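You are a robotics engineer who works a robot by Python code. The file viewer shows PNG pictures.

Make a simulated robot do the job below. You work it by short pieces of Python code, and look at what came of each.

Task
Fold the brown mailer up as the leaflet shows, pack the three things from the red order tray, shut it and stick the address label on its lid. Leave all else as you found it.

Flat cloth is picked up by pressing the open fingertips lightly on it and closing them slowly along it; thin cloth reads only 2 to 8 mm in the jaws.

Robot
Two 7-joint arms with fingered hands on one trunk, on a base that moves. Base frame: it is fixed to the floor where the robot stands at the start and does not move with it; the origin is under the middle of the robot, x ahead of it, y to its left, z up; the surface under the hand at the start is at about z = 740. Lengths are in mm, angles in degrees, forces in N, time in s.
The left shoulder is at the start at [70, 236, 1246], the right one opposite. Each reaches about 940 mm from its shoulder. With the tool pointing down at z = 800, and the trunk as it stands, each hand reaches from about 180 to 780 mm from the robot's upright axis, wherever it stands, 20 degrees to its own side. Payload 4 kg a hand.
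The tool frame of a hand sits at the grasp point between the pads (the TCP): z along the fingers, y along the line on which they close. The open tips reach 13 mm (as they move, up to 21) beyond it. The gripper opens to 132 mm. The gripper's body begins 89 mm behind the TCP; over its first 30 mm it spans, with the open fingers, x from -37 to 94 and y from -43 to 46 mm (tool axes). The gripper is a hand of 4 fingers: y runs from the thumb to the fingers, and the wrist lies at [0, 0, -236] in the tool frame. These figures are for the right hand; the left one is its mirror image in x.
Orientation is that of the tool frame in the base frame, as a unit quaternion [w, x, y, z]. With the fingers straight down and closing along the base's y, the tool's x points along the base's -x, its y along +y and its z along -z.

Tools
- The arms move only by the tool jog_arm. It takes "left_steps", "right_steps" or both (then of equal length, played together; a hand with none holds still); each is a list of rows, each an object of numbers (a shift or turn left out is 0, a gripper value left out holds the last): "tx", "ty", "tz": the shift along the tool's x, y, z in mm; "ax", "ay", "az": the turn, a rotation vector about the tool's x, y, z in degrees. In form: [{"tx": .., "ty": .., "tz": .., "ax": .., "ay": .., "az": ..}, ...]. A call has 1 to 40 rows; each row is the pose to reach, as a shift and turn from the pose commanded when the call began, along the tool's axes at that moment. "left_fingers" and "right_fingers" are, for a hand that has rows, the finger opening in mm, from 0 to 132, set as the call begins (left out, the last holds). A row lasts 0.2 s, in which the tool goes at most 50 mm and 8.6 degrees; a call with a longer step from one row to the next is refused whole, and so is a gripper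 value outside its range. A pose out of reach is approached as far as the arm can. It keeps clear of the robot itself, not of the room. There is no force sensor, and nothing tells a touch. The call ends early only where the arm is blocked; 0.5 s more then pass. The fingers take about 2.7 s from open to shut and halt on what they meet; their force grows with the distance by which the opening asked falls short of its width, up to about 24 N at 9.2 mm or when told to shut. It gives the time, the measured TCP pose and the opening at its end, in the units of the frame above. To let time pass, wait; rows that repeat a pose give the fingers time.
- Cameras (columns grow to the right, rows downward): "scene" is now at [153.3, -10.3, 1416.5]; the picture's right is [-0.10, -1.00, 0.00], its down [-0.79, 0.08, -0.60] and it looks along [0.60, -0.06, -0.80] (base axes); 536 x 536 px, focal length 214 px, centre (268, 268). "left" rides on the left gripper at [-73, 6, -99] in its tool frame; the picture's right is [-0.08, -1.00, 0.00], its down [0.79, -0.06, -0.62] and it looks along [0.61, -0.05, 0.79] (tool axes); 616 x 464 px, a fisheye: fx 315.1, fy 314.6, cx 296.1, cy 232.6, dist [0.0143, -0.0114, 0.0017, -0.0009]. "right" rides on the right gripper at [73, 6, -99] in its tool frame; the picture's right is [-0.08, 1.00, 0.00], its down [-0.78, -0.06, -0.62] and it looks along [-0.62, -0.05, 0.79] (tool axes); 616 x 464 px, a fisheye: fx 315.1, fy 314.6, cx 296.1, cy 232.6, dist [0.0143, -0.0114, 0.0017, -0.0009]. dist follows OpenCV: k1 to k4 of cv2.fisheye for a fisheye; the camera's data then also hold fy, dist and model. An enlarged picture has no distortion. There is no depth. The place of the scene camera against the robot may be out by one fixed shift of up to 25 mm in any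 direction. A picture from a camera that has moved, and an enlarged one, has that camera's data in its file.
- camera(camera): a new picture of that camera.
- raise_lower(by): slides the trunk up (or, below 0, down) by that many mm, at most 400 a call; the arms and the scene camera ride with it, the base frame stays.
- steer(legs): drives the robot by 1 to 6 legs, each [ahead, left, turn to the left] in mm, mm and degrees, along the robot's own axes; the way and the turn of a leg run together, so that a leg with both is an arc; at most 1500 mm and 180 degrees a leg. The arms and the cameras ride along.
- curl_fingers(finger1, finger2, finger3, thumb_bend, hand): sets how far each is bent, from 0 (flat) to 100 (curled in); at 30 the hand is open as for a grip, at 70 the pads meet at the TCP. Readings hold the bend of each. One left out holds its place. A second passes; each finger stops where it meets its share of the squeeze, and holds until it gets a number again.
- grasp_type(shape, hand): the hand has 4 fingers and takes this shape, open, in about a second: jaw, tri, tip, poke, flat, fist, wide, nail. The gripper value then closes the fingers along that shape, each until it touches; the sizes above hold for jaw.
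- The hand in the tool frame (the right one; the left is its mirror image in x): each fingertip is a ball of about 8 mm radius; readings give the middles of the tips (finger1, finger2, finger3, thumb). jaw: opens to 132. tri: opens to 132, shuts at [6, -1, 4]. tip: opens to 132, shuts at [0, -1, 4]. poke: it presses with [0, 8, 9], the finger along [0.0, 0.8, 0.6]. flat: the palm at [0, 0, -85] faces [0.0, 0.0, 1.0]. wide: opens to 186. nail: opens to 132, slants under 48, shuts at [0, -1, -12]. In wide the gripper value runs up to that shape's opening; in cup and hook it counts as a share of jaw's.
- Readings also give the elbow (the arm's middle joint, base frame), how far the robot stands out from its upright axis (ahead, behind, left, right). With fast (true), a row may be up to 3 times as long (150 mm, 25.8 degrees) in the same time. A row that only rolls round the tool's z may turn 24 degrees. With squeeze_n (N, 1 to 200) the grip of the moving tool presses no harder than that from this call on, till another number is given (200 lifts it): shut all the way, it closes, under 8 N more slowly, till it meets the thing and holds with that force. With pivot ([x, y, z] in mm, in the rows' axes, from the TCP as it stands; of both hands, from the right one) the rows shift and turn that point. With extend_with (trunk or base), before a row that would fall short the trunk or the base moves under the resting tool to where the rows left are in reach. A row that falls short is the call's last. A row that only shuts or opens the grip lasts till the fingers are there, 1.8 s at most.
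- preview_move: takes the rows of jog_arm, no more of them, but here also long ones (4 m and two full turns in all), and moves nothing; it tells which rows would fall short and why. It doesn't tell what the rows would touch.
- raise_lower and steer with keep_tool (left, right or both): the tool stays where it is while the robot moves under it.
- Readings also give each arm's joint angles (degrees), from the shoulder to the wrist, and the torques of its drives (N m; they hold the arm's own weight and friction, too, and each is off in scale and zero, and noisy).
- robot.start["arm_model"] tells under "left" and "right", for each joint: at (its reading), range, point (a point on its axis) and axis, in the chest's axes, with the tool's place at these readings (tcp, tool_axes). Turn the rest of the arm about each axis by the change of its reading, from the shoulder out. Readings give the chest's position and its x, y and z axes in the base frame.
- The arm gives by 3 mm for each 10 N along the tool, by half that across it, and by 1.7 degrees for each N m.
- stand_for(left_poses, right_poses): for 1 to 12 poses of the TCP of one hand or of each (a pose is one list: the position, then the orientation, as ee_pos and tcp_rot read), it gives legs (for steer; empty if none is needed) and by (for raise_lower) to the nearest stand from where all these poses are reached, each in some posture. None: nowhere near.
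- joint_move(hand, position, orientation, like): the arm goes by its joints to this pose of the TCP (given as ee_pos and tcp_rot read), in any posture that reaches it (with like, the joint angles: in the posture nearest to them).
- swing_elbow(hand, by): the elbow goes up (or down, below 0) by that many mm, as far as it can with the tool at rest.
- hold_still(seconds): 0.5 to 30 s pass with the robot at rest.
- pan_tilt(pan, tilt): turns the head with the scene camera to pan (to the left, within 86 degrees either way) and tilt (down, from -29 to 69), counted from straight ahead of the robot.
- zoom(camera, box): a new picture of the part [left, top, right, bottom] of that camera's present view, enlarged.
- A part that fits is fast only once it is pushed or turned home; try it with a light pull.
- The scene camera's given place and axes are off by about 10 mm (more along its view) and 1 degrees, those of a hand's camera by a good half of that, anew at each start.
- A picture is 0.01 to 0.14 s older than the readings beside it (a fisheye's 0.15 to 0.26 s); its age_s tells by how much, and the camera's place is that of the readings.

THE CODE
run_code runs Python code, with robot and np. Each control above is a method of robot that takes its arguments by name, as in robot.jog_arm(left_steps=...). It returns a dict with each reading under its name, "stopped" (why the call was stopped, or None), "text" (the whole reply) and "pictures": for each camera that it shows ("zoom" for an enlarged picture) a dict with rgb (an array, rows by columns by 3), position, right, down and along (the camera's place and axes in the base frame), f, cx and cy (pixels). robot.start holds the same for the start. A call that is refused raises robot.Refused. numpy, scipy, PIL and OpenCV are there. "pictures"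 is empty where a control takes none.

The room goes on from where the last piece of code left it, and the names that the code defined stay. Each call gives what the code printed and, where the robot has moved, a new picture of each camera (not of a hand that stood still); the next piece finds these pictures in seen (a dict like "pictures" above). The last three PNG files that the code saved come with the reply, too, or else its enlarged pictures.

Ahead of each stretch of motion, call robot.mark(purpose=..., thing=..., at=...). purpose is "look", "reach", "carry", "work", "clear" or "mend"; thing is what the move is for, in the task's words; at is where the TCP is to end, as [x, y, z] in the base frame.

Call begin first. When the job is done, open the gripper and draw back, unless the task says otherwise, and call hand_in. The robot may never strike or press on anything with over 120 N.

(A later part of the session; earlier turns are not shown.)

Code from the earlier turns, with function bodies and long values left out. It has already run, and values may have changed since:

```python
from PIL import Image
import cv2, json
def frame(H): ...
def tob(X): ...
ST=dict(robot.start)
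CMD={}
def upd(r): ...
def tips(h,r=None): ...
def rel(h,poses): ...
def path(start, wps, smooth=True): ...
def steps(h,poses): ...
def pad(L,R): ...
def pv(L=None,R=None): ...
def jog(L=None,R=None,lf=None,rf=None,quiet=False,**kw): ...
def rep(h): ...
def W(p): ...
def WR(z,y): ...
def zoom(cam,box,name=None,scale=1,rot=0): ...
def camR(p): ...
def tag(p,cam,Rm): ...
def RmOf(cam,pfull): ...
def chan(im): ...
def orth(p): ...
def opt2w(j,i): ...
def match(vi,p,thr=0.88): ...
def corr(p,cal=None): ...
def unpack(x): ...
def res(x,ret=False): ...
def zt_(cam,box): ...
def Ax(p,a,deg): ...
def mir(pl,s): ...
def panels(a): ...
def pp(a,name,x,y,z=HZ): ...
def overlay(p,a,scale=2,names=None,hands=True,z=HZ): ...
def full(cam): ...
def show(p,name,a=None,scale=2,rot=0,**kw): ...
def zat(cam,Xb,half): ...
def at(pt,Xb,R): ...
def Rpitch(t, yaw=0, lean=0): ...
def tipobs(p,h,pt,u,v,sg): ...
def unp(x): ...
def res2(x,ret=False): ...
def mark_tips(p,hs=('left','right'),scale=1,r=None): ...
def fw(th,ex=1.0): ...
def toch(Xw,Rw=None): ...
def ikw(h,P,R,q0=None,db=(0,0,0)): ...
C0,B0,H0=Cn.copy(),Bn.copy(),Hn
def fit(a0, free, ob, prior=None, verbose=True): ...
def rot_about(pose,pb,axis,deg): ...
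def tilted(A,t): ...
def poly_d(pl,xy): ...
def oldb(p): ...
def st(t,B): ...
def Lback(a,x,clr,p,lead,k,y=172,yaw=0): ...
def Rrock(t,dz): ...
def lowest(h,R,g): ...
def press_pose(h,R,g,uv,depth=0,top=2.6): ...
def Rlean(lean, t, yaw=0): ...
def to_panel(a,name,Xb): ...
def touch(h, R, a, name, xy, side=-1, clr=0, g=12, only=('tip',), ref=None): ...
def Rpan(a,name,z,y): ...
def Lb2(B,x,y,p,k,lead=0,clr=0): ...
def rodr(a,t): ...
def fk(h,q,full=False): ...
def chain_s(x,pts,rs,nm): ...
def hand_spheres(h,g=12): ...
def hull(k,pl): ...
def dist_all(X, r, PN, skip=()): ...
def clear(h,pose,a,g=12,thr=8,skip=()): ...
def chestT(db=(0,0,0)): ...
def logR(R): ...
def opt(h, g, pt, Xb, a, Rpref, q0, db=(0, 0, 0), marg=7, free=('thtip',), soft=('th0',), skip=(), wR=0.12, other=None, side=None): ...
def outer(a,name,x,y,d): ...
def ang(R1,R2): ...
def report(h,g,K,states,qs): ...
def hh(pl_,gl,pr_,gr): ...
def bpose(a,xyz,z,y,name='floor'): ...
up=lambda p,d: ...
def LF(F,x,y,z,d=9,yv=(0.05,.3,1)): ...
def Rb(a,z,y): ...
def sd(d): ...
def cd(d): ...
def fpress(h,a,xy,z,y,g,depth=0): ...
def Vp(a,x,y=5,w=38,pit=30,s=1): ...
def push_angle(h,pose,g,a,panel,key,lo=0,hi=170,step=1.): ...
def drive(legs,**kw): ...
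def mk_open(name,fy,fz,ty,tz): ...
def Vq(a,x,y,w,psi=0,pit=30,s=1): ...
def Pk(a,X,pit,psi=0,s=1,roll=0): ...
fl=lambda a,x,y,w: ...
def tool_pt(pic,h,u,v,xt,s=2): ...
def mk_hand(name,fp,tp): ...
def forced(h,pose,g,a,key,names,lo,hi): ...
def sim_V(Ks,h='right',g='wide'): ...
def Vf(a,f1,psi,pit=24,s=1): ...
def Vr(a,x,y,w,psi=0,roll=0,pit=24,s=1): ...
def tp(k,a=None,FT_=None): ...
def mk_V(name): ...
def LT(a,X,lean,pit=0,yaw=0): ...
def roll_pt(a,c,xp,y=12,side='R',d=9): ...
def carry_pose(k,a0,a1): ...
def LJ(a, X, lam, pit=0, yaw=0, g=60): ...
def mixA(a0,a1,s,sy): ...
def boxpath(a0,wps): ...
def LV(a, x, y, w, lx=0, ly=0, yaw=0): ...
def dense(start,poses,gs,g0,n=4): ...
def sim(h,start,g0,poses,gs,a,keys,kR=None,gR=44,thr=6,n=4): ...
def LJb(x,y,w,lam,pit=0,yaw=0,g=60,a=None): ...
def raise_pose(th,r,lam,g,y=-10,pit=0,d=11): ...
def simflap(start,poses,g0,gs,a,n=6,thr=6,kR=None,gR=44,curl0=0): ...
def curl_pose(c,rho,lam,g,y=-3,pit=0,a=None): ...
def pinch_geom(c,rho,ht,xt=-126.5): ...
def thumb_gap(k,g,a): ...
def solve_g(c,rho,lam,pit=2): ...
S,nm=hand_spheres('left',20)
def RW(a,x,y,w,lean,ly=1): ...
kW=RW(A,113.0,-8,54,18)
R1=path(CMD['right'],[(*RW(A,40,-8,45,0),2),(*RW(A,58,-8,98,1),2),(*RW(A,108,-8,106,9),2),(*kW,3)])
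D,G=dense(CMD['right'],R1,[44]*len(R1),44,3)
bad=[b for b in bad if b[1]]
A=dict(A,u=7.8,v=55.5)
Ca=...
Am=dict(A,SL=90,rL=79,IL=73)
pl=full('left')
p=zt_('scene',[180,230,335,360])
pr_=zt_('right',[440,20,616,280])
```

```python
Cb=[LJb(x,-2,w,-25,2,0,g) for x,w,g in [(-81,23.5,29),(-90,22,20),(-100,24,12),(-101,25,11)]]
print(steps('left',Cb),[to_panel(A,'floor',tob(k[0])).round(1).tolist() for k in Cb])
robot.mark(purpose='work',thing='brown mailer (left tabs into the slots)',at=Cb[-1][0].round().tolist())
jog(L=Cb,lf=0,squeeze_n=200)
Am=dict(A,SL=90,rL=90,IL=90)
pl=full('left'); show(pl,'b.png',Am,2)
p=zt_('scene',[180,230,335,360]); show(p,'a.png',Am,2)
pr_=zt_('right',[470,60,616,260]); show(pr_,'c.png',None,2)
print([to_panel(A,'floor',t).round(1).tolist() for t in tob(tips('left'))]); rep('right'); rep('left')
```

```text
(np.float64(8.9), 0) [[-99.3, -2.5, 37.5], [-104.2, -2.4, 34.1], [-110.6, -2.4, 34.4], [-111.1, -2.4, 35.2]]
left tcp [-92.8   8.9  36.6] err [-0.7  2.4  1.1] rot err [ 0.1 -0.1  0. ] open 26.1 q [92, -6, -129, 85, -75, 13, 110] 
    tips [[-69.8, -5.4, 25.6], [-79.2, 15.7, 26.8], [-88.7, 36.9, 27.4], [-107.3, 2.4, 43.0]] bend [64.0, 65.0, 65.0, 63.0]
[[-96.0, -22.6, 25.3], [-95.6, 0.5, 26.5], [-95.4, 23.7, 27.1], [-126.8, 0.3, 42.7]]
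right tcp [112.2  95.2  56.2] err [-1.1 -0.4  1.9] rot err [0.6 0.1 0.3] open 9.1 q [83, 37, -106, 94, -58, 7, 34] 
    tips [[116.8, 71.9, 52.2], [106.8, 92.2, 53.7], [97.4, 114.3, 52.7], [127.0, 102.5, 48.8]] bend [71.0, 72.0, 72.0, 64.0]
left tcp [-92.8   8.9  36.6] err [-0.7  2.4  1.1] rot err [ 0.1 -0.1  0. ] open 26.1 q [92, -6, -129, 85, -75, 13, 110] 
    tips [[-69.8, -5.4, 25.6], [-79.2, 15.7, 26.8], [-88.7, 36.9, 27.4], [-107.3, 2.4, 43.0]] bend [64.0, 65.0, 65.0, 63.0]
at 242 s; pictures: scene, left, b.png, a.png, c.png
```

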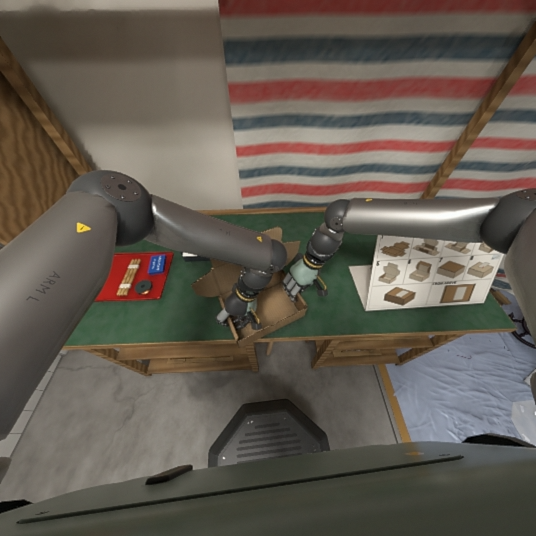

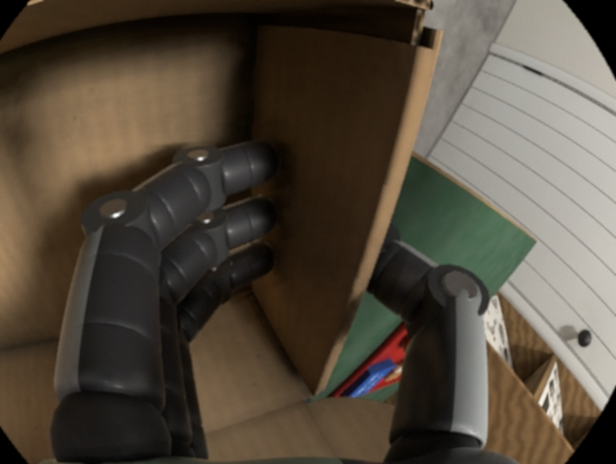

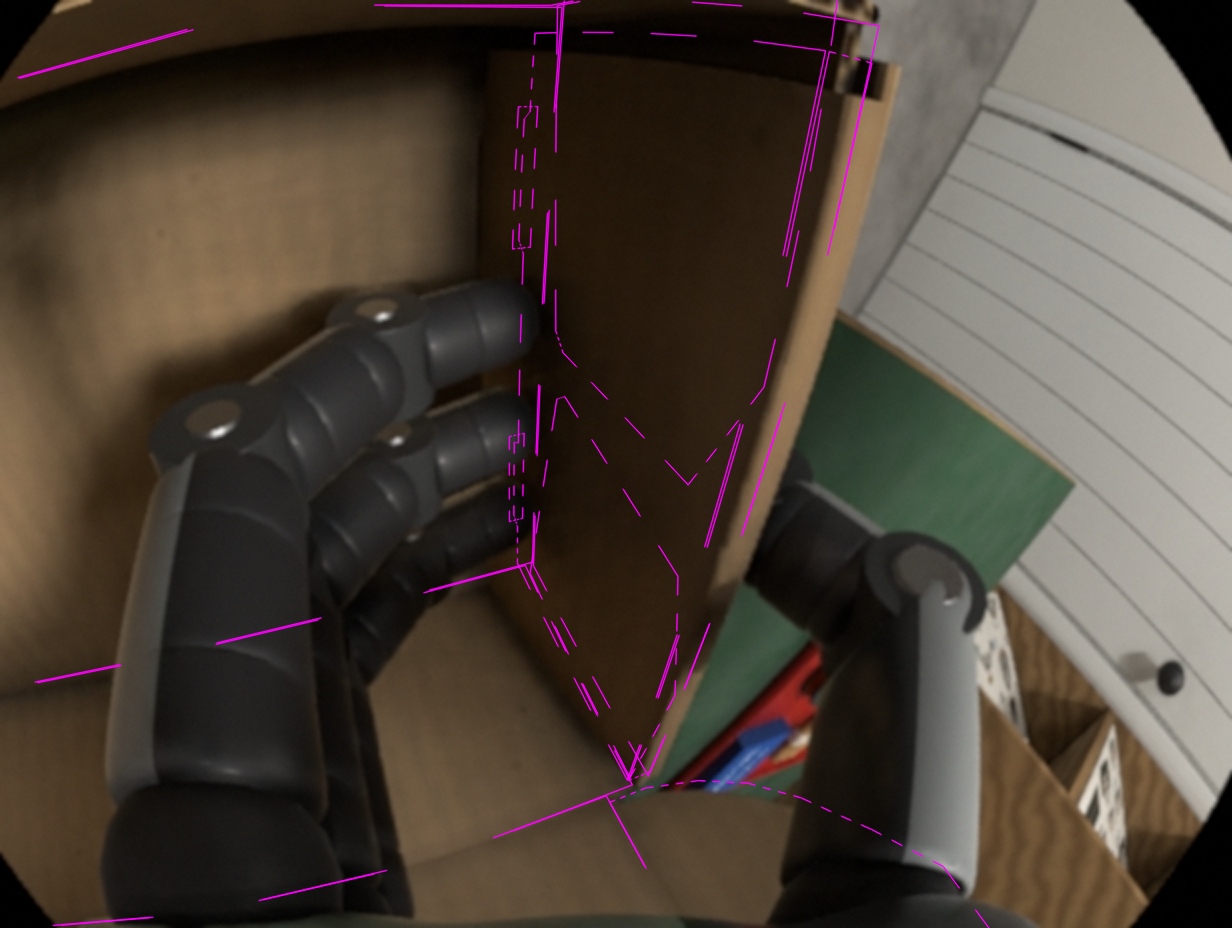

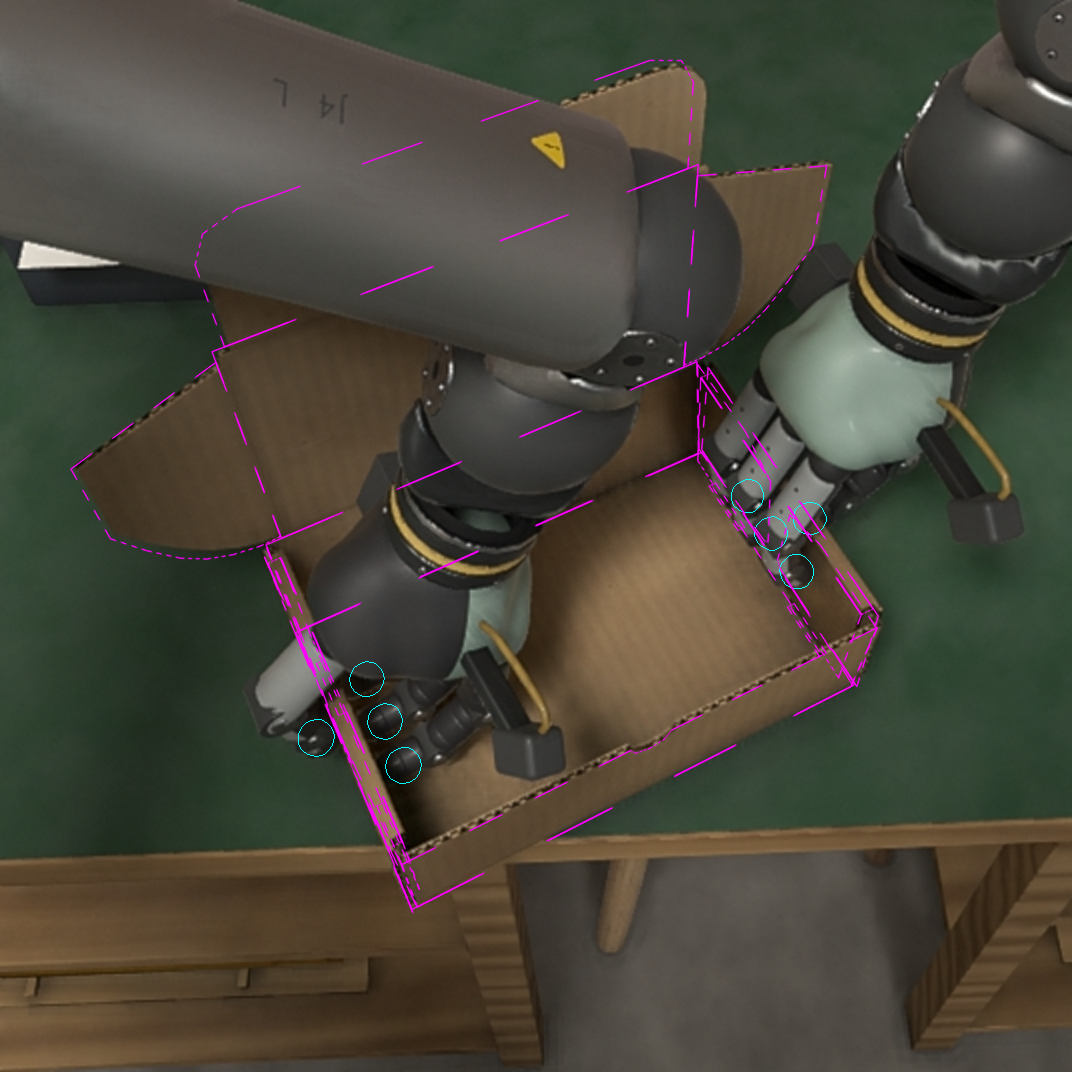

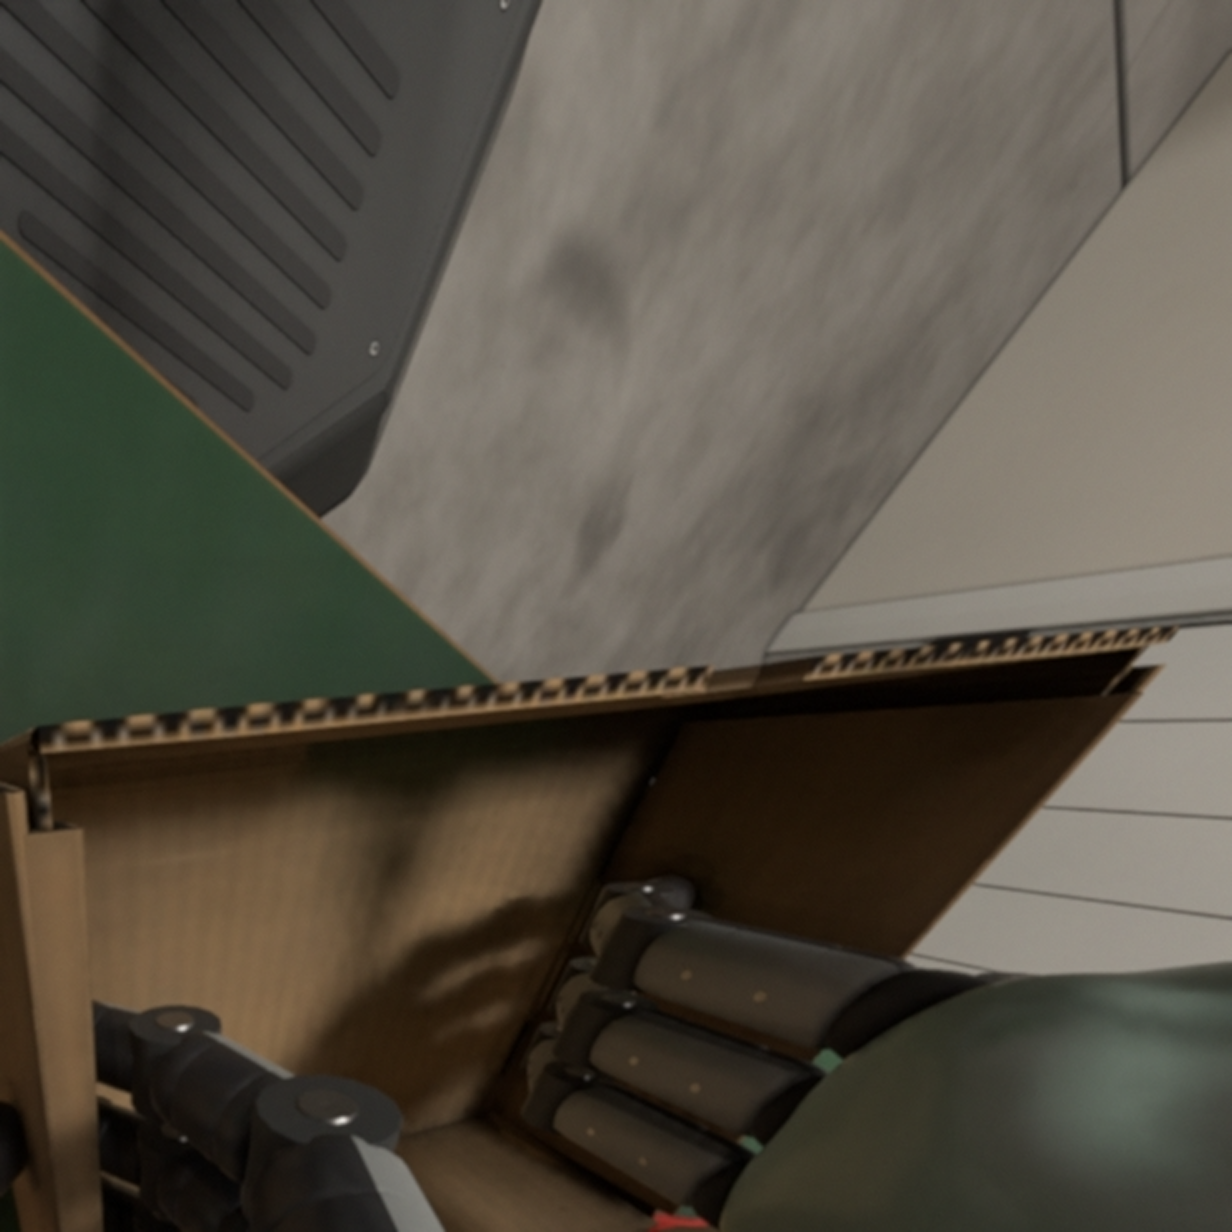

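```python
r=robot.camera(camera='left'); print(r['text'][:900])
pl=full('left'); show(pl,'b.png',Am,2)
def bright(p,name,scale=2,gam=0.5):
    im=cv2.resize(p['rgb'],None,fx=scale,fy=scale,interpolation=cv2.INTER_CUBIC).astype(float)/255
    Image.fromarray((np.clip(im,0,1)**gam*255).astype(np.uint8)).save(name)
z1=zt_('left',[170,0,370,200]); bright(z1,'a.png')
pr_=zt_('right',[500,50,600,200]); bright(pr_,'c.png')
```

```text
taken
at 242 s; pictures: b.png, a.png, c.png
```

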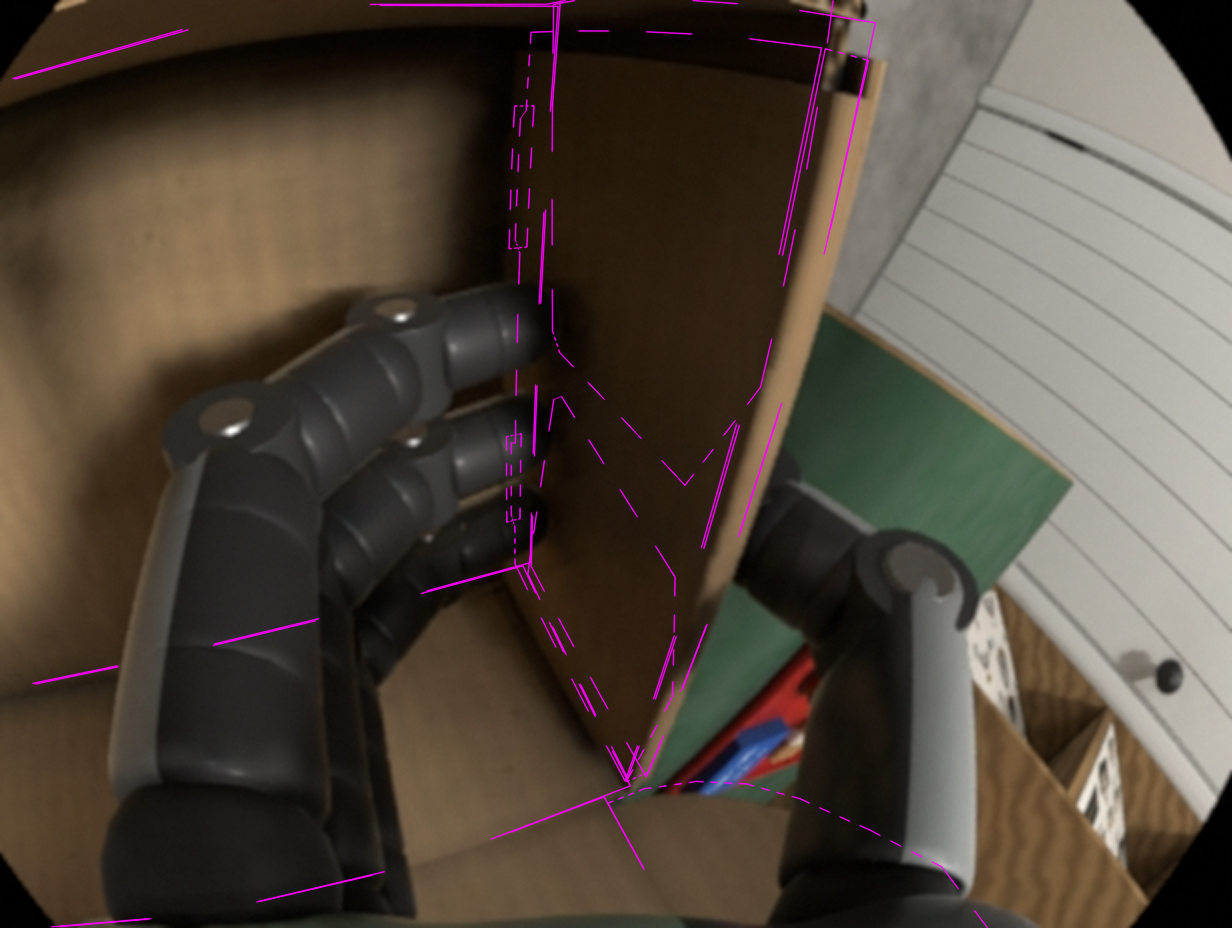

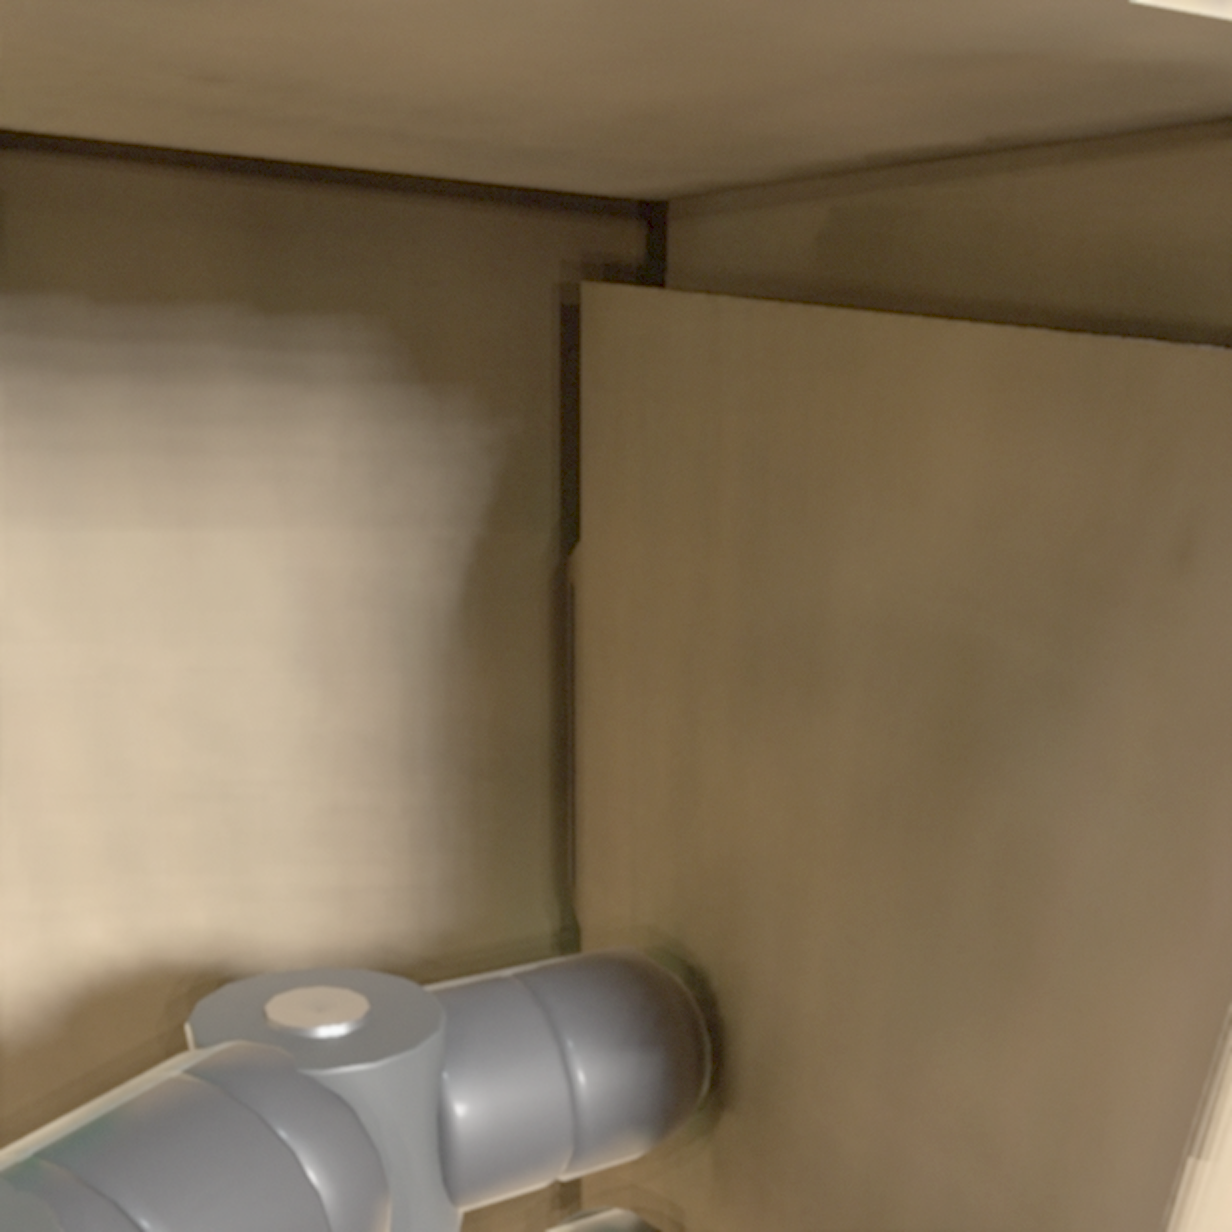

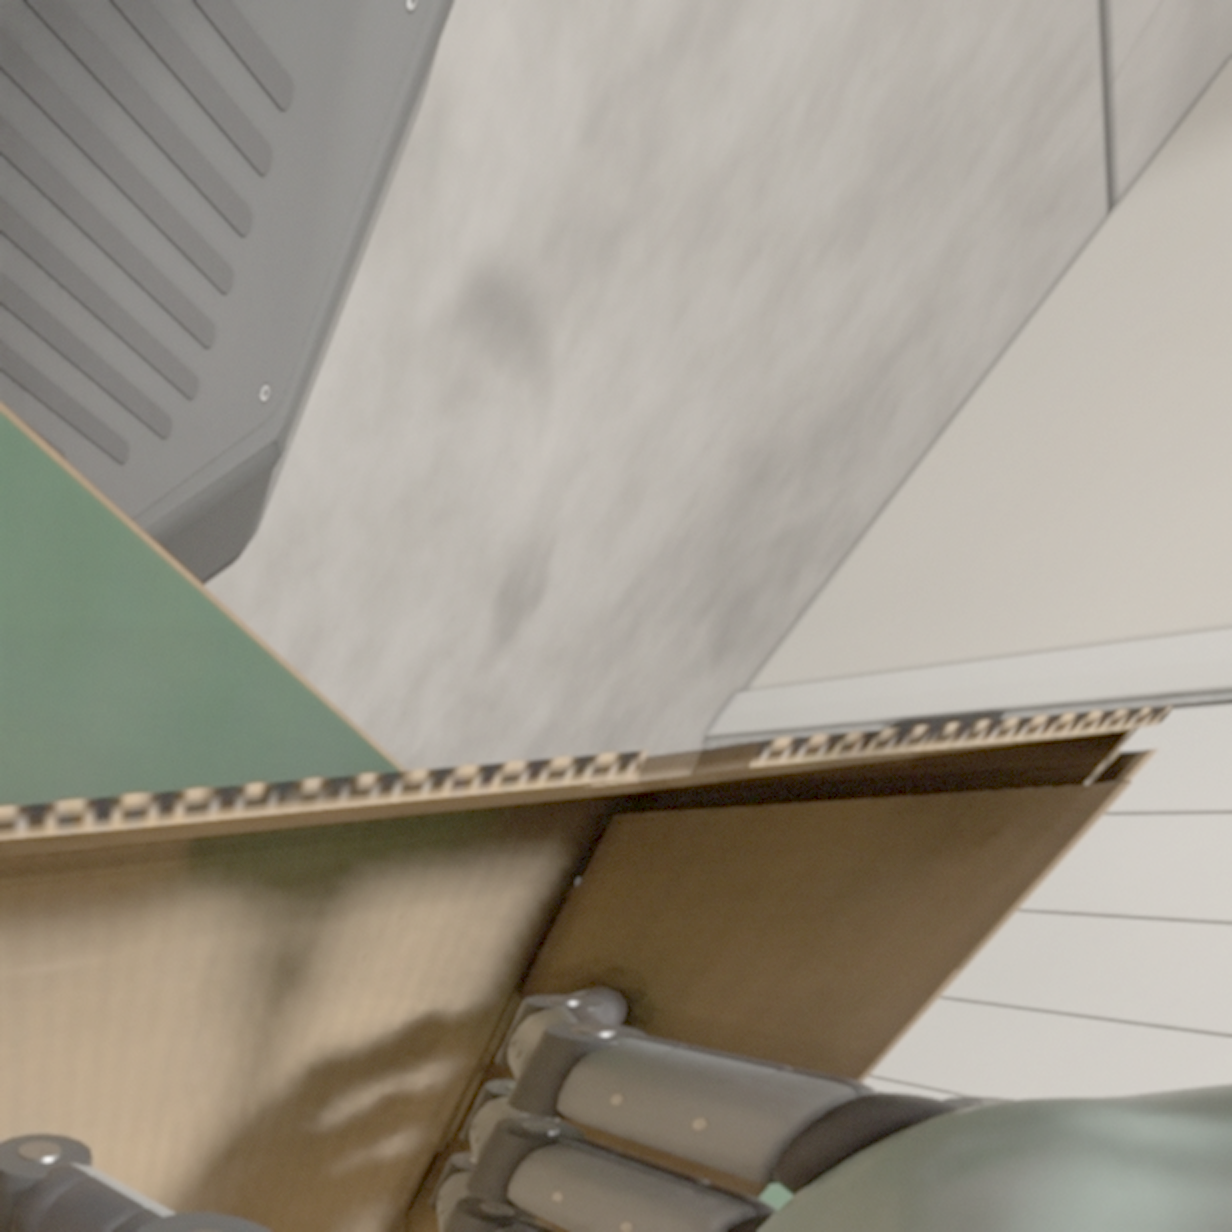

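```python
r=upd(robot.hold_still(seconds=0.5)); rep('left'); print(ST['left_fingertips'],[to_panel(A,'floor',t).round(1).tolist() for t in tob(tips('left'))])
z1=zt_('left',[200,0,330,130]); bright(z1,'a.png')
show(z1,'b.png',dict(A,SL=90,rL=90,IL=90,F=84),2)
```

```text
left tcp [-92.7   9.9  37.3] err [-0.7  3.3  1.8] rot err [-0.   0.1  0.1] open 16.4 q [92, -6, -129, 85, -75, 13, 109] 
    tips [[-75.1, -6.7, 28.3], [-83.7, 15.1, 29.8], [-93.7, 35.5, 30.2], [-103.7, 4.3, 41.5]] bend [69.0, 69.0, 69.0, 66.0]
[[-22.8, 11.6, 3.6], [0.6, 12.6, 2.4], [23.4, 12.4, 3.0], [-0.3, -13.0, 1.4]] [[-101.4, -21.5, 28.0], [-100.0, 1.8, 29.5], [-100.4, 24.6, 29.9], [-122.7, 0.5, 41.2]]
at 243 s; pictures: scene, left, a.png, b.png
```

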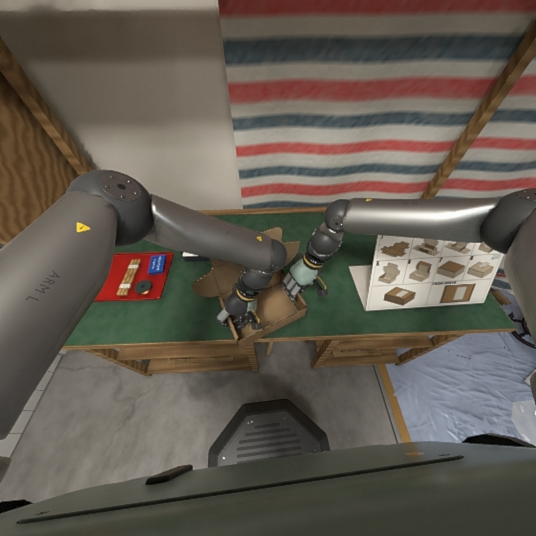

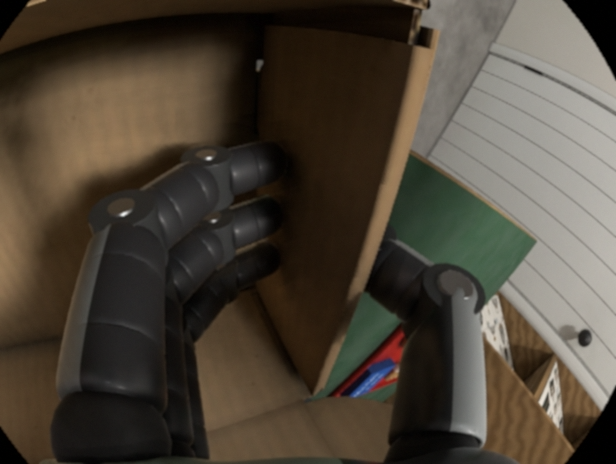

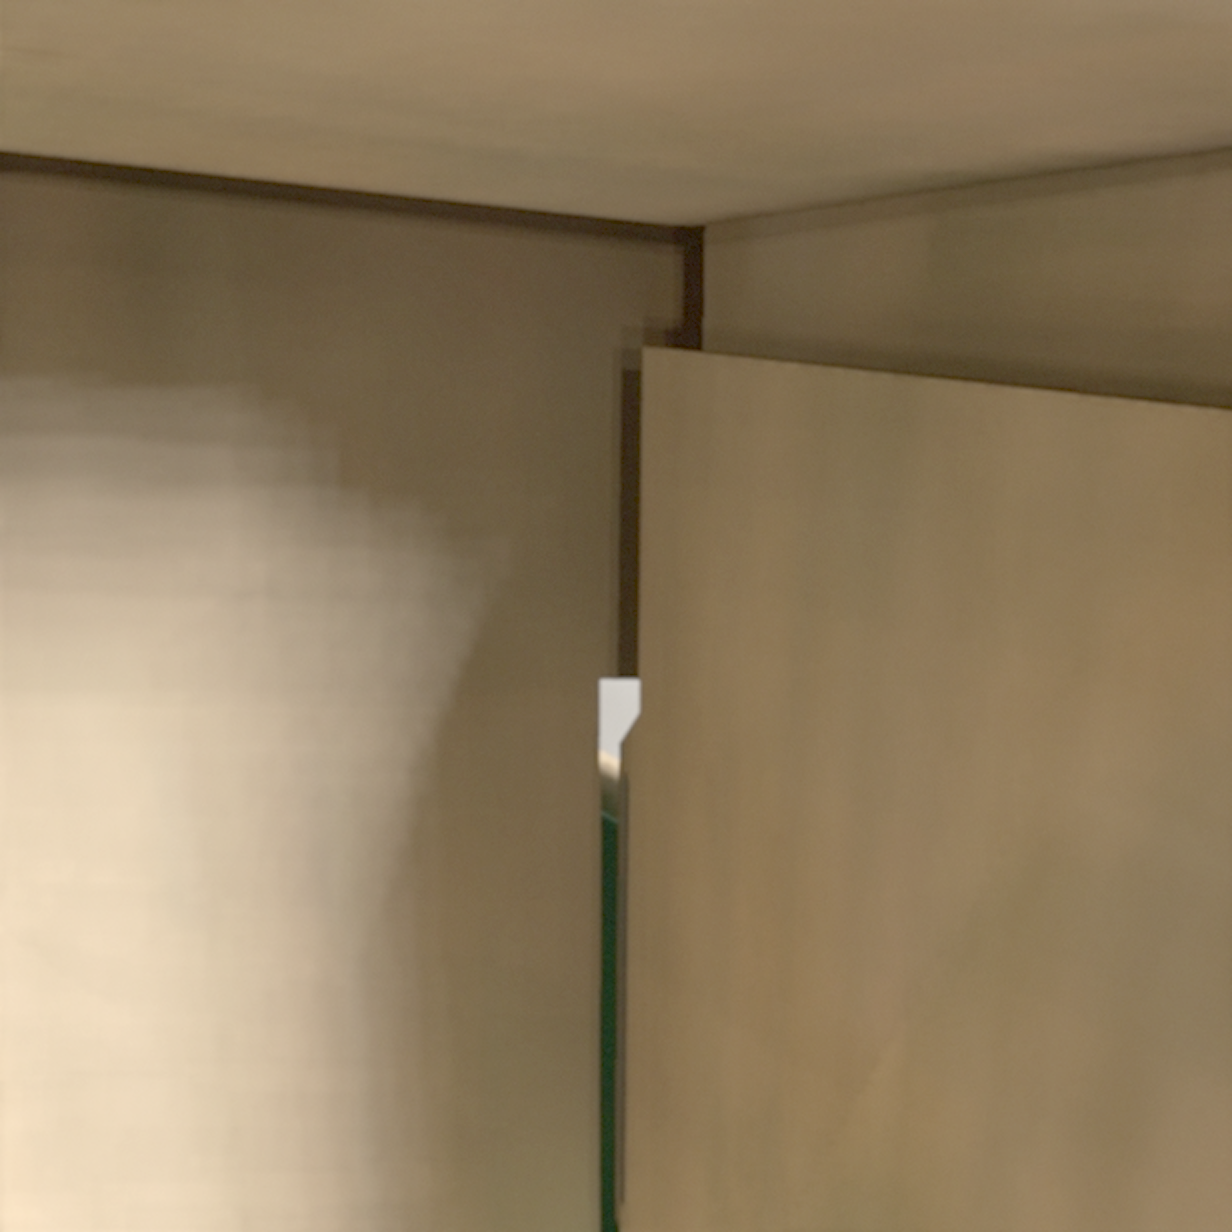

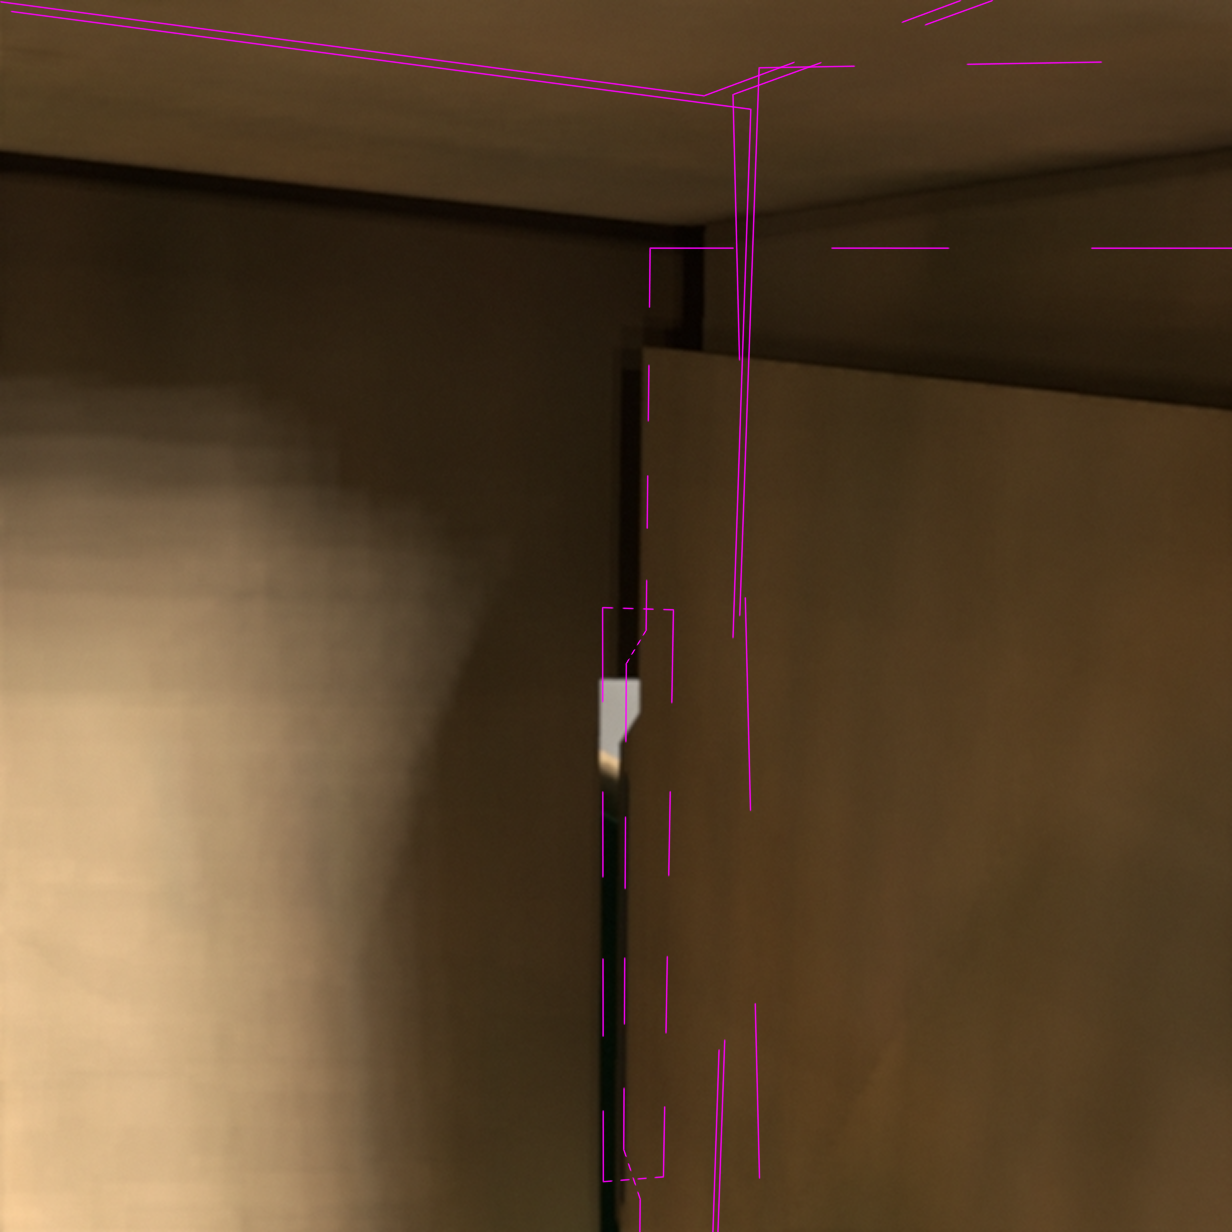

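```python
k1=rot_about(CMD['left'],fl(A,-122,0,41),B0.T@(CMD['left'][1][:,0]),0)
Cs=path(CMD['left'],[(*LJb(-101,-2,15.5,-28,2,0,11),3)])
print(steps('left',Cs),[to_panel(A,'floor',tob(k[0])).round(1).tolist() for k in Cs])
robot.mark(purpose='work',thing='brown mailer (left tabs into the slots)',at=Cs[-1][0].round().tolist())
jog(L=Cs)
print(ST['left_fingertips'],[to_panel(A,'floor',t).round(1).tolist() for t in tob(tips('left'))])
z1=zt_('left',[200,0,330,130]); bright(z1,'a.png')
pl=full('left'); show(pl,'b.png',None,2)
pr_=zt_('right',[500,50,600,200]); bright(pr_,'c.png')
```

```text
(np.float64(3.0), np.float64(1.0)) [[-110.9, -2.4, 32.2], [-110.8, -2.4, 29.2], [-110.6, -2.4, 26.2]]
left tcp [-91.5  11.   32.9] err [-0.   4.2  6.4] rot err [ 0.6 -0.2 -0.1] open 16.8 q [91, -9, -130, 80, -77, 14, 108] 
    tips [[-74.1, -5.9, 25.2], [-84.5, 14.6, 26.3], [-93.1, 35.2, 27.2], [-104.2, 4.9, 38.5]] bend [70.0, 70.0, 70.0, 65.0]
[[-23.0, 10.8, 2.0], [0.0, 10.0, 2.2], [22.4, 10.8, 1.9], [0.0, -15.1, 1.5]] [[-100.2, -21.2, 24.9], [-101.0, 1.7, 26.0], [-100.1, 24.1, 26.9], [-122.9, 1.3, 38.2]]
at 244 s; pictures: scene, left, a.png, b.png, c.png
```

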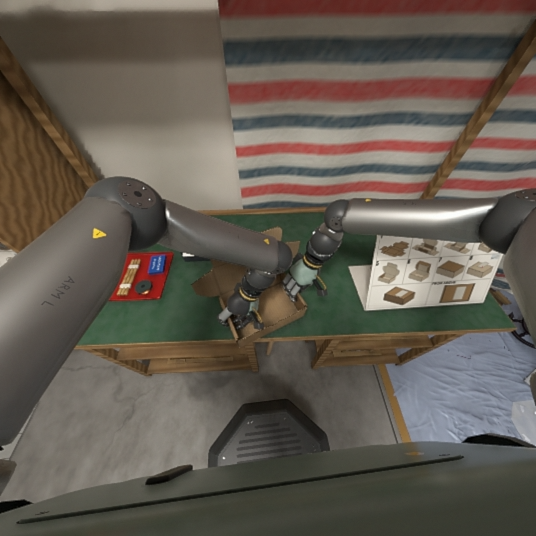

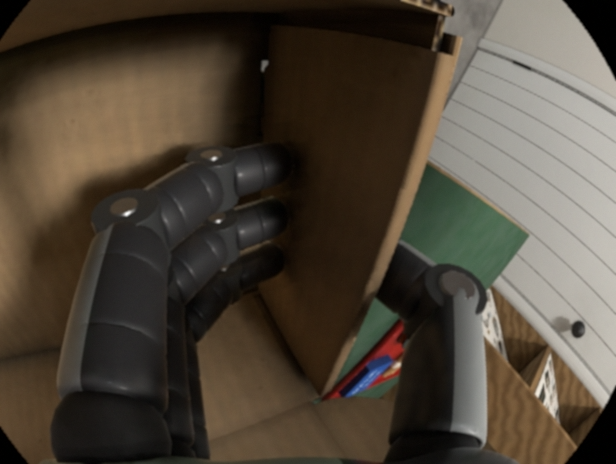

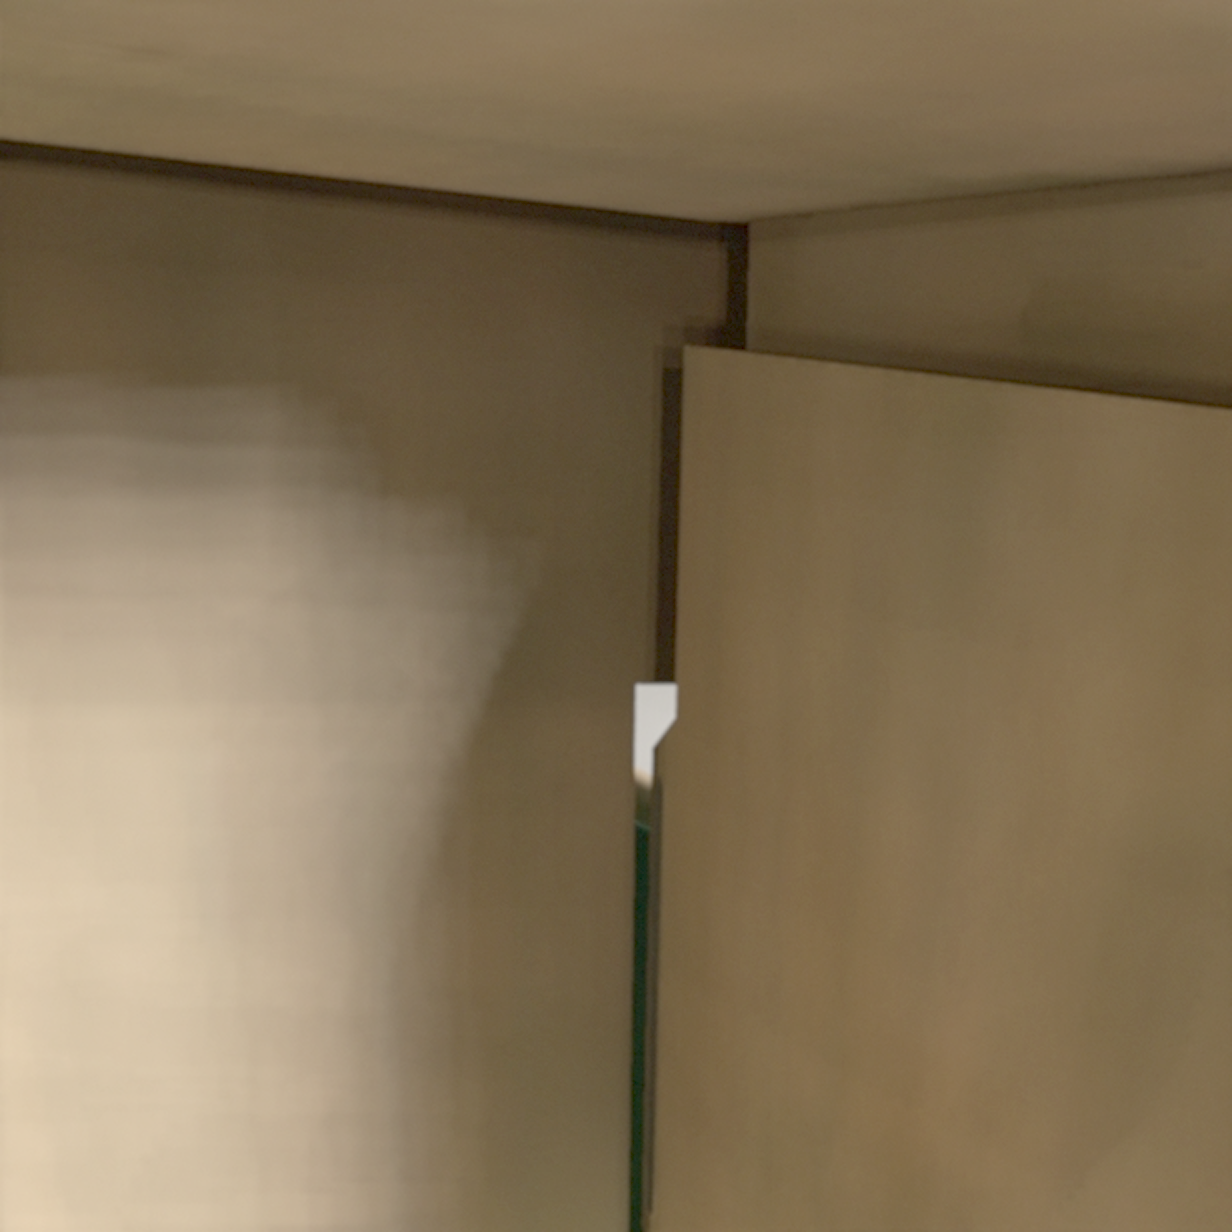

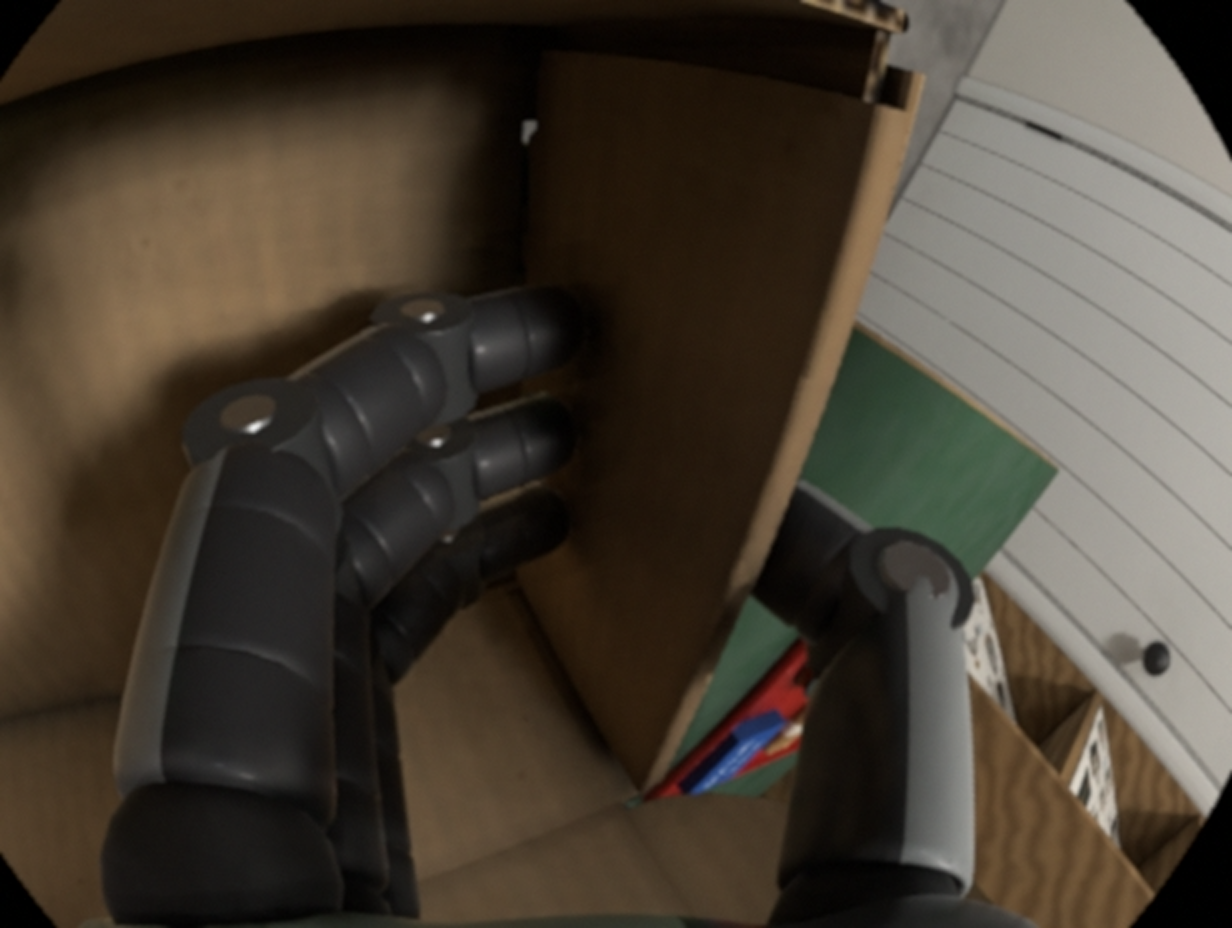

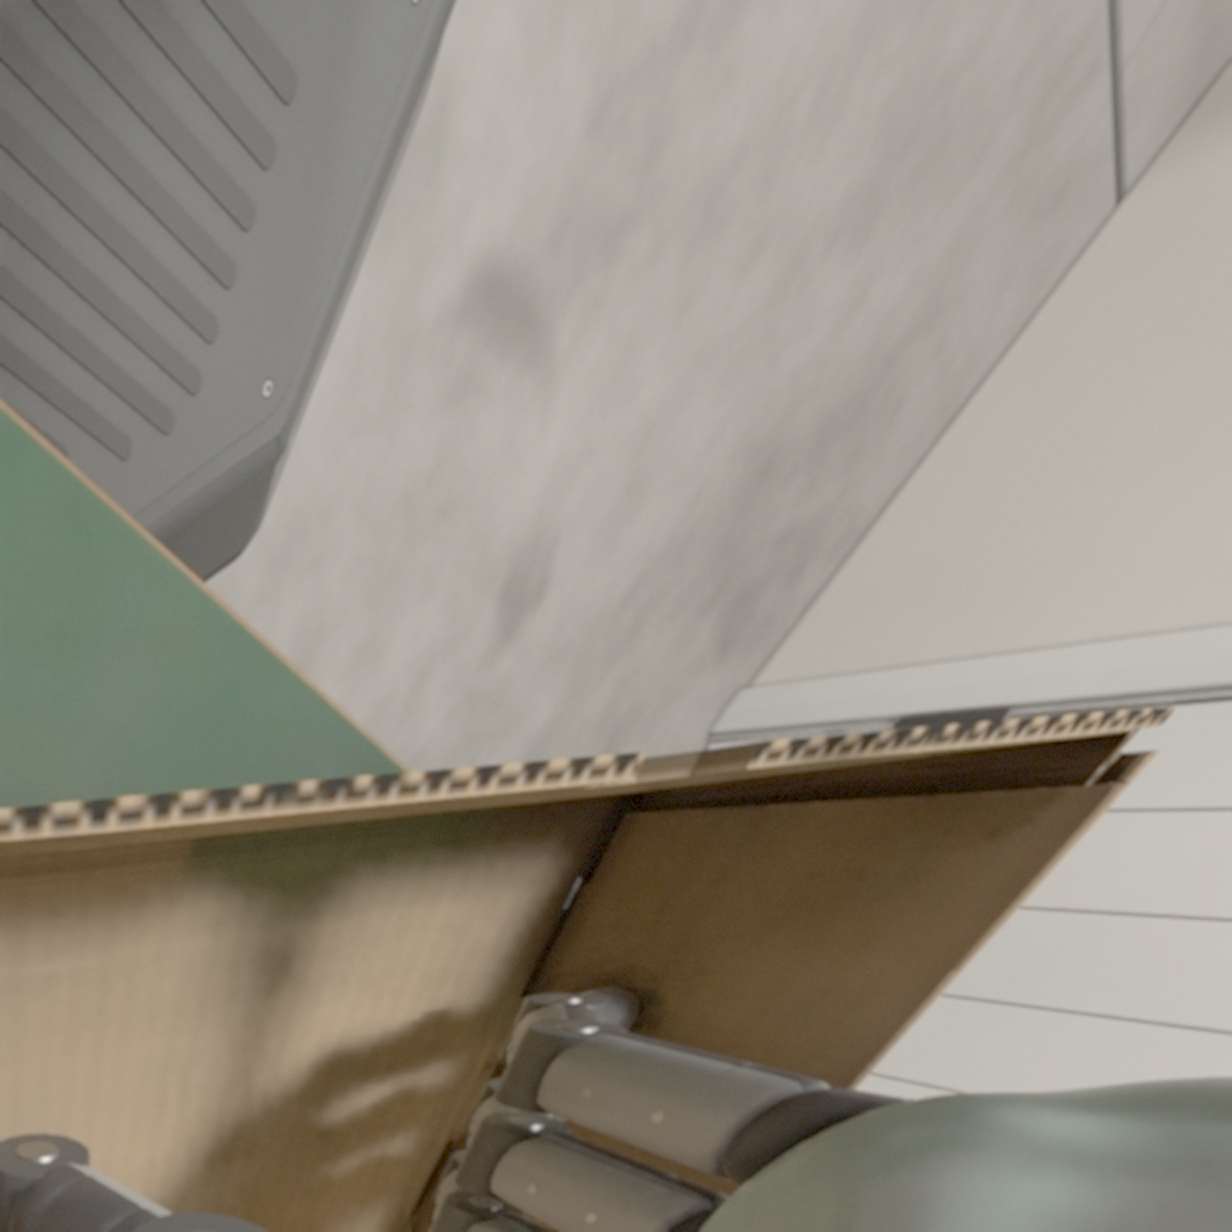

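```python
robot.mark(purpose='clear',thing='brown mailer (left wall)',at=CMD['left'][0].round().tolist())
jog(L=[CMD['left']],lf=44)
print(ST['left_fingertips'],[to_panel(A,'floor',t).round(1).tolist() for t in tob(tips('left'))])
z1=zt_('left',[200,0,330,130]); bright(z1,'a.png')
pl=full('left'); show(pl,'b.png',None,2)
p=zt_('scene',[180,230,335,360]); show(p,'c.png',dict(A,SL=90,rL=90,IL=90),2)
```

```text
left tcp [-93.3   9.8  27.1] err [-1.8  3.   0.6] rot err [-0.   0.1 -0. ] open 43.1 q [90, -10, -131, 79, -77, 15, 108] 
    tips [[-63.9, -1.2, 10.1], [-73.8, 19.8, 9.0], [-81.9, 40.7, 9.6], [-120.6, -4.3, 39.6]] bend [59.0, 58.0, 58.0, 56.0]
[[-22.9, 27.1, 3.9], [0.3, 27.9, 5.7], [22.7, 29.2, 5.2], [-0.8, -33.0, 3.4]] [[-88.9, -21.2, 9.8], [-89.0, 2.0, 8.7], [-87.6, 24.4, 9.3], [-141.6, -0.1, 39.3]]
at 246 s; pictures: scene, left, a.png, b.png, c.png
```

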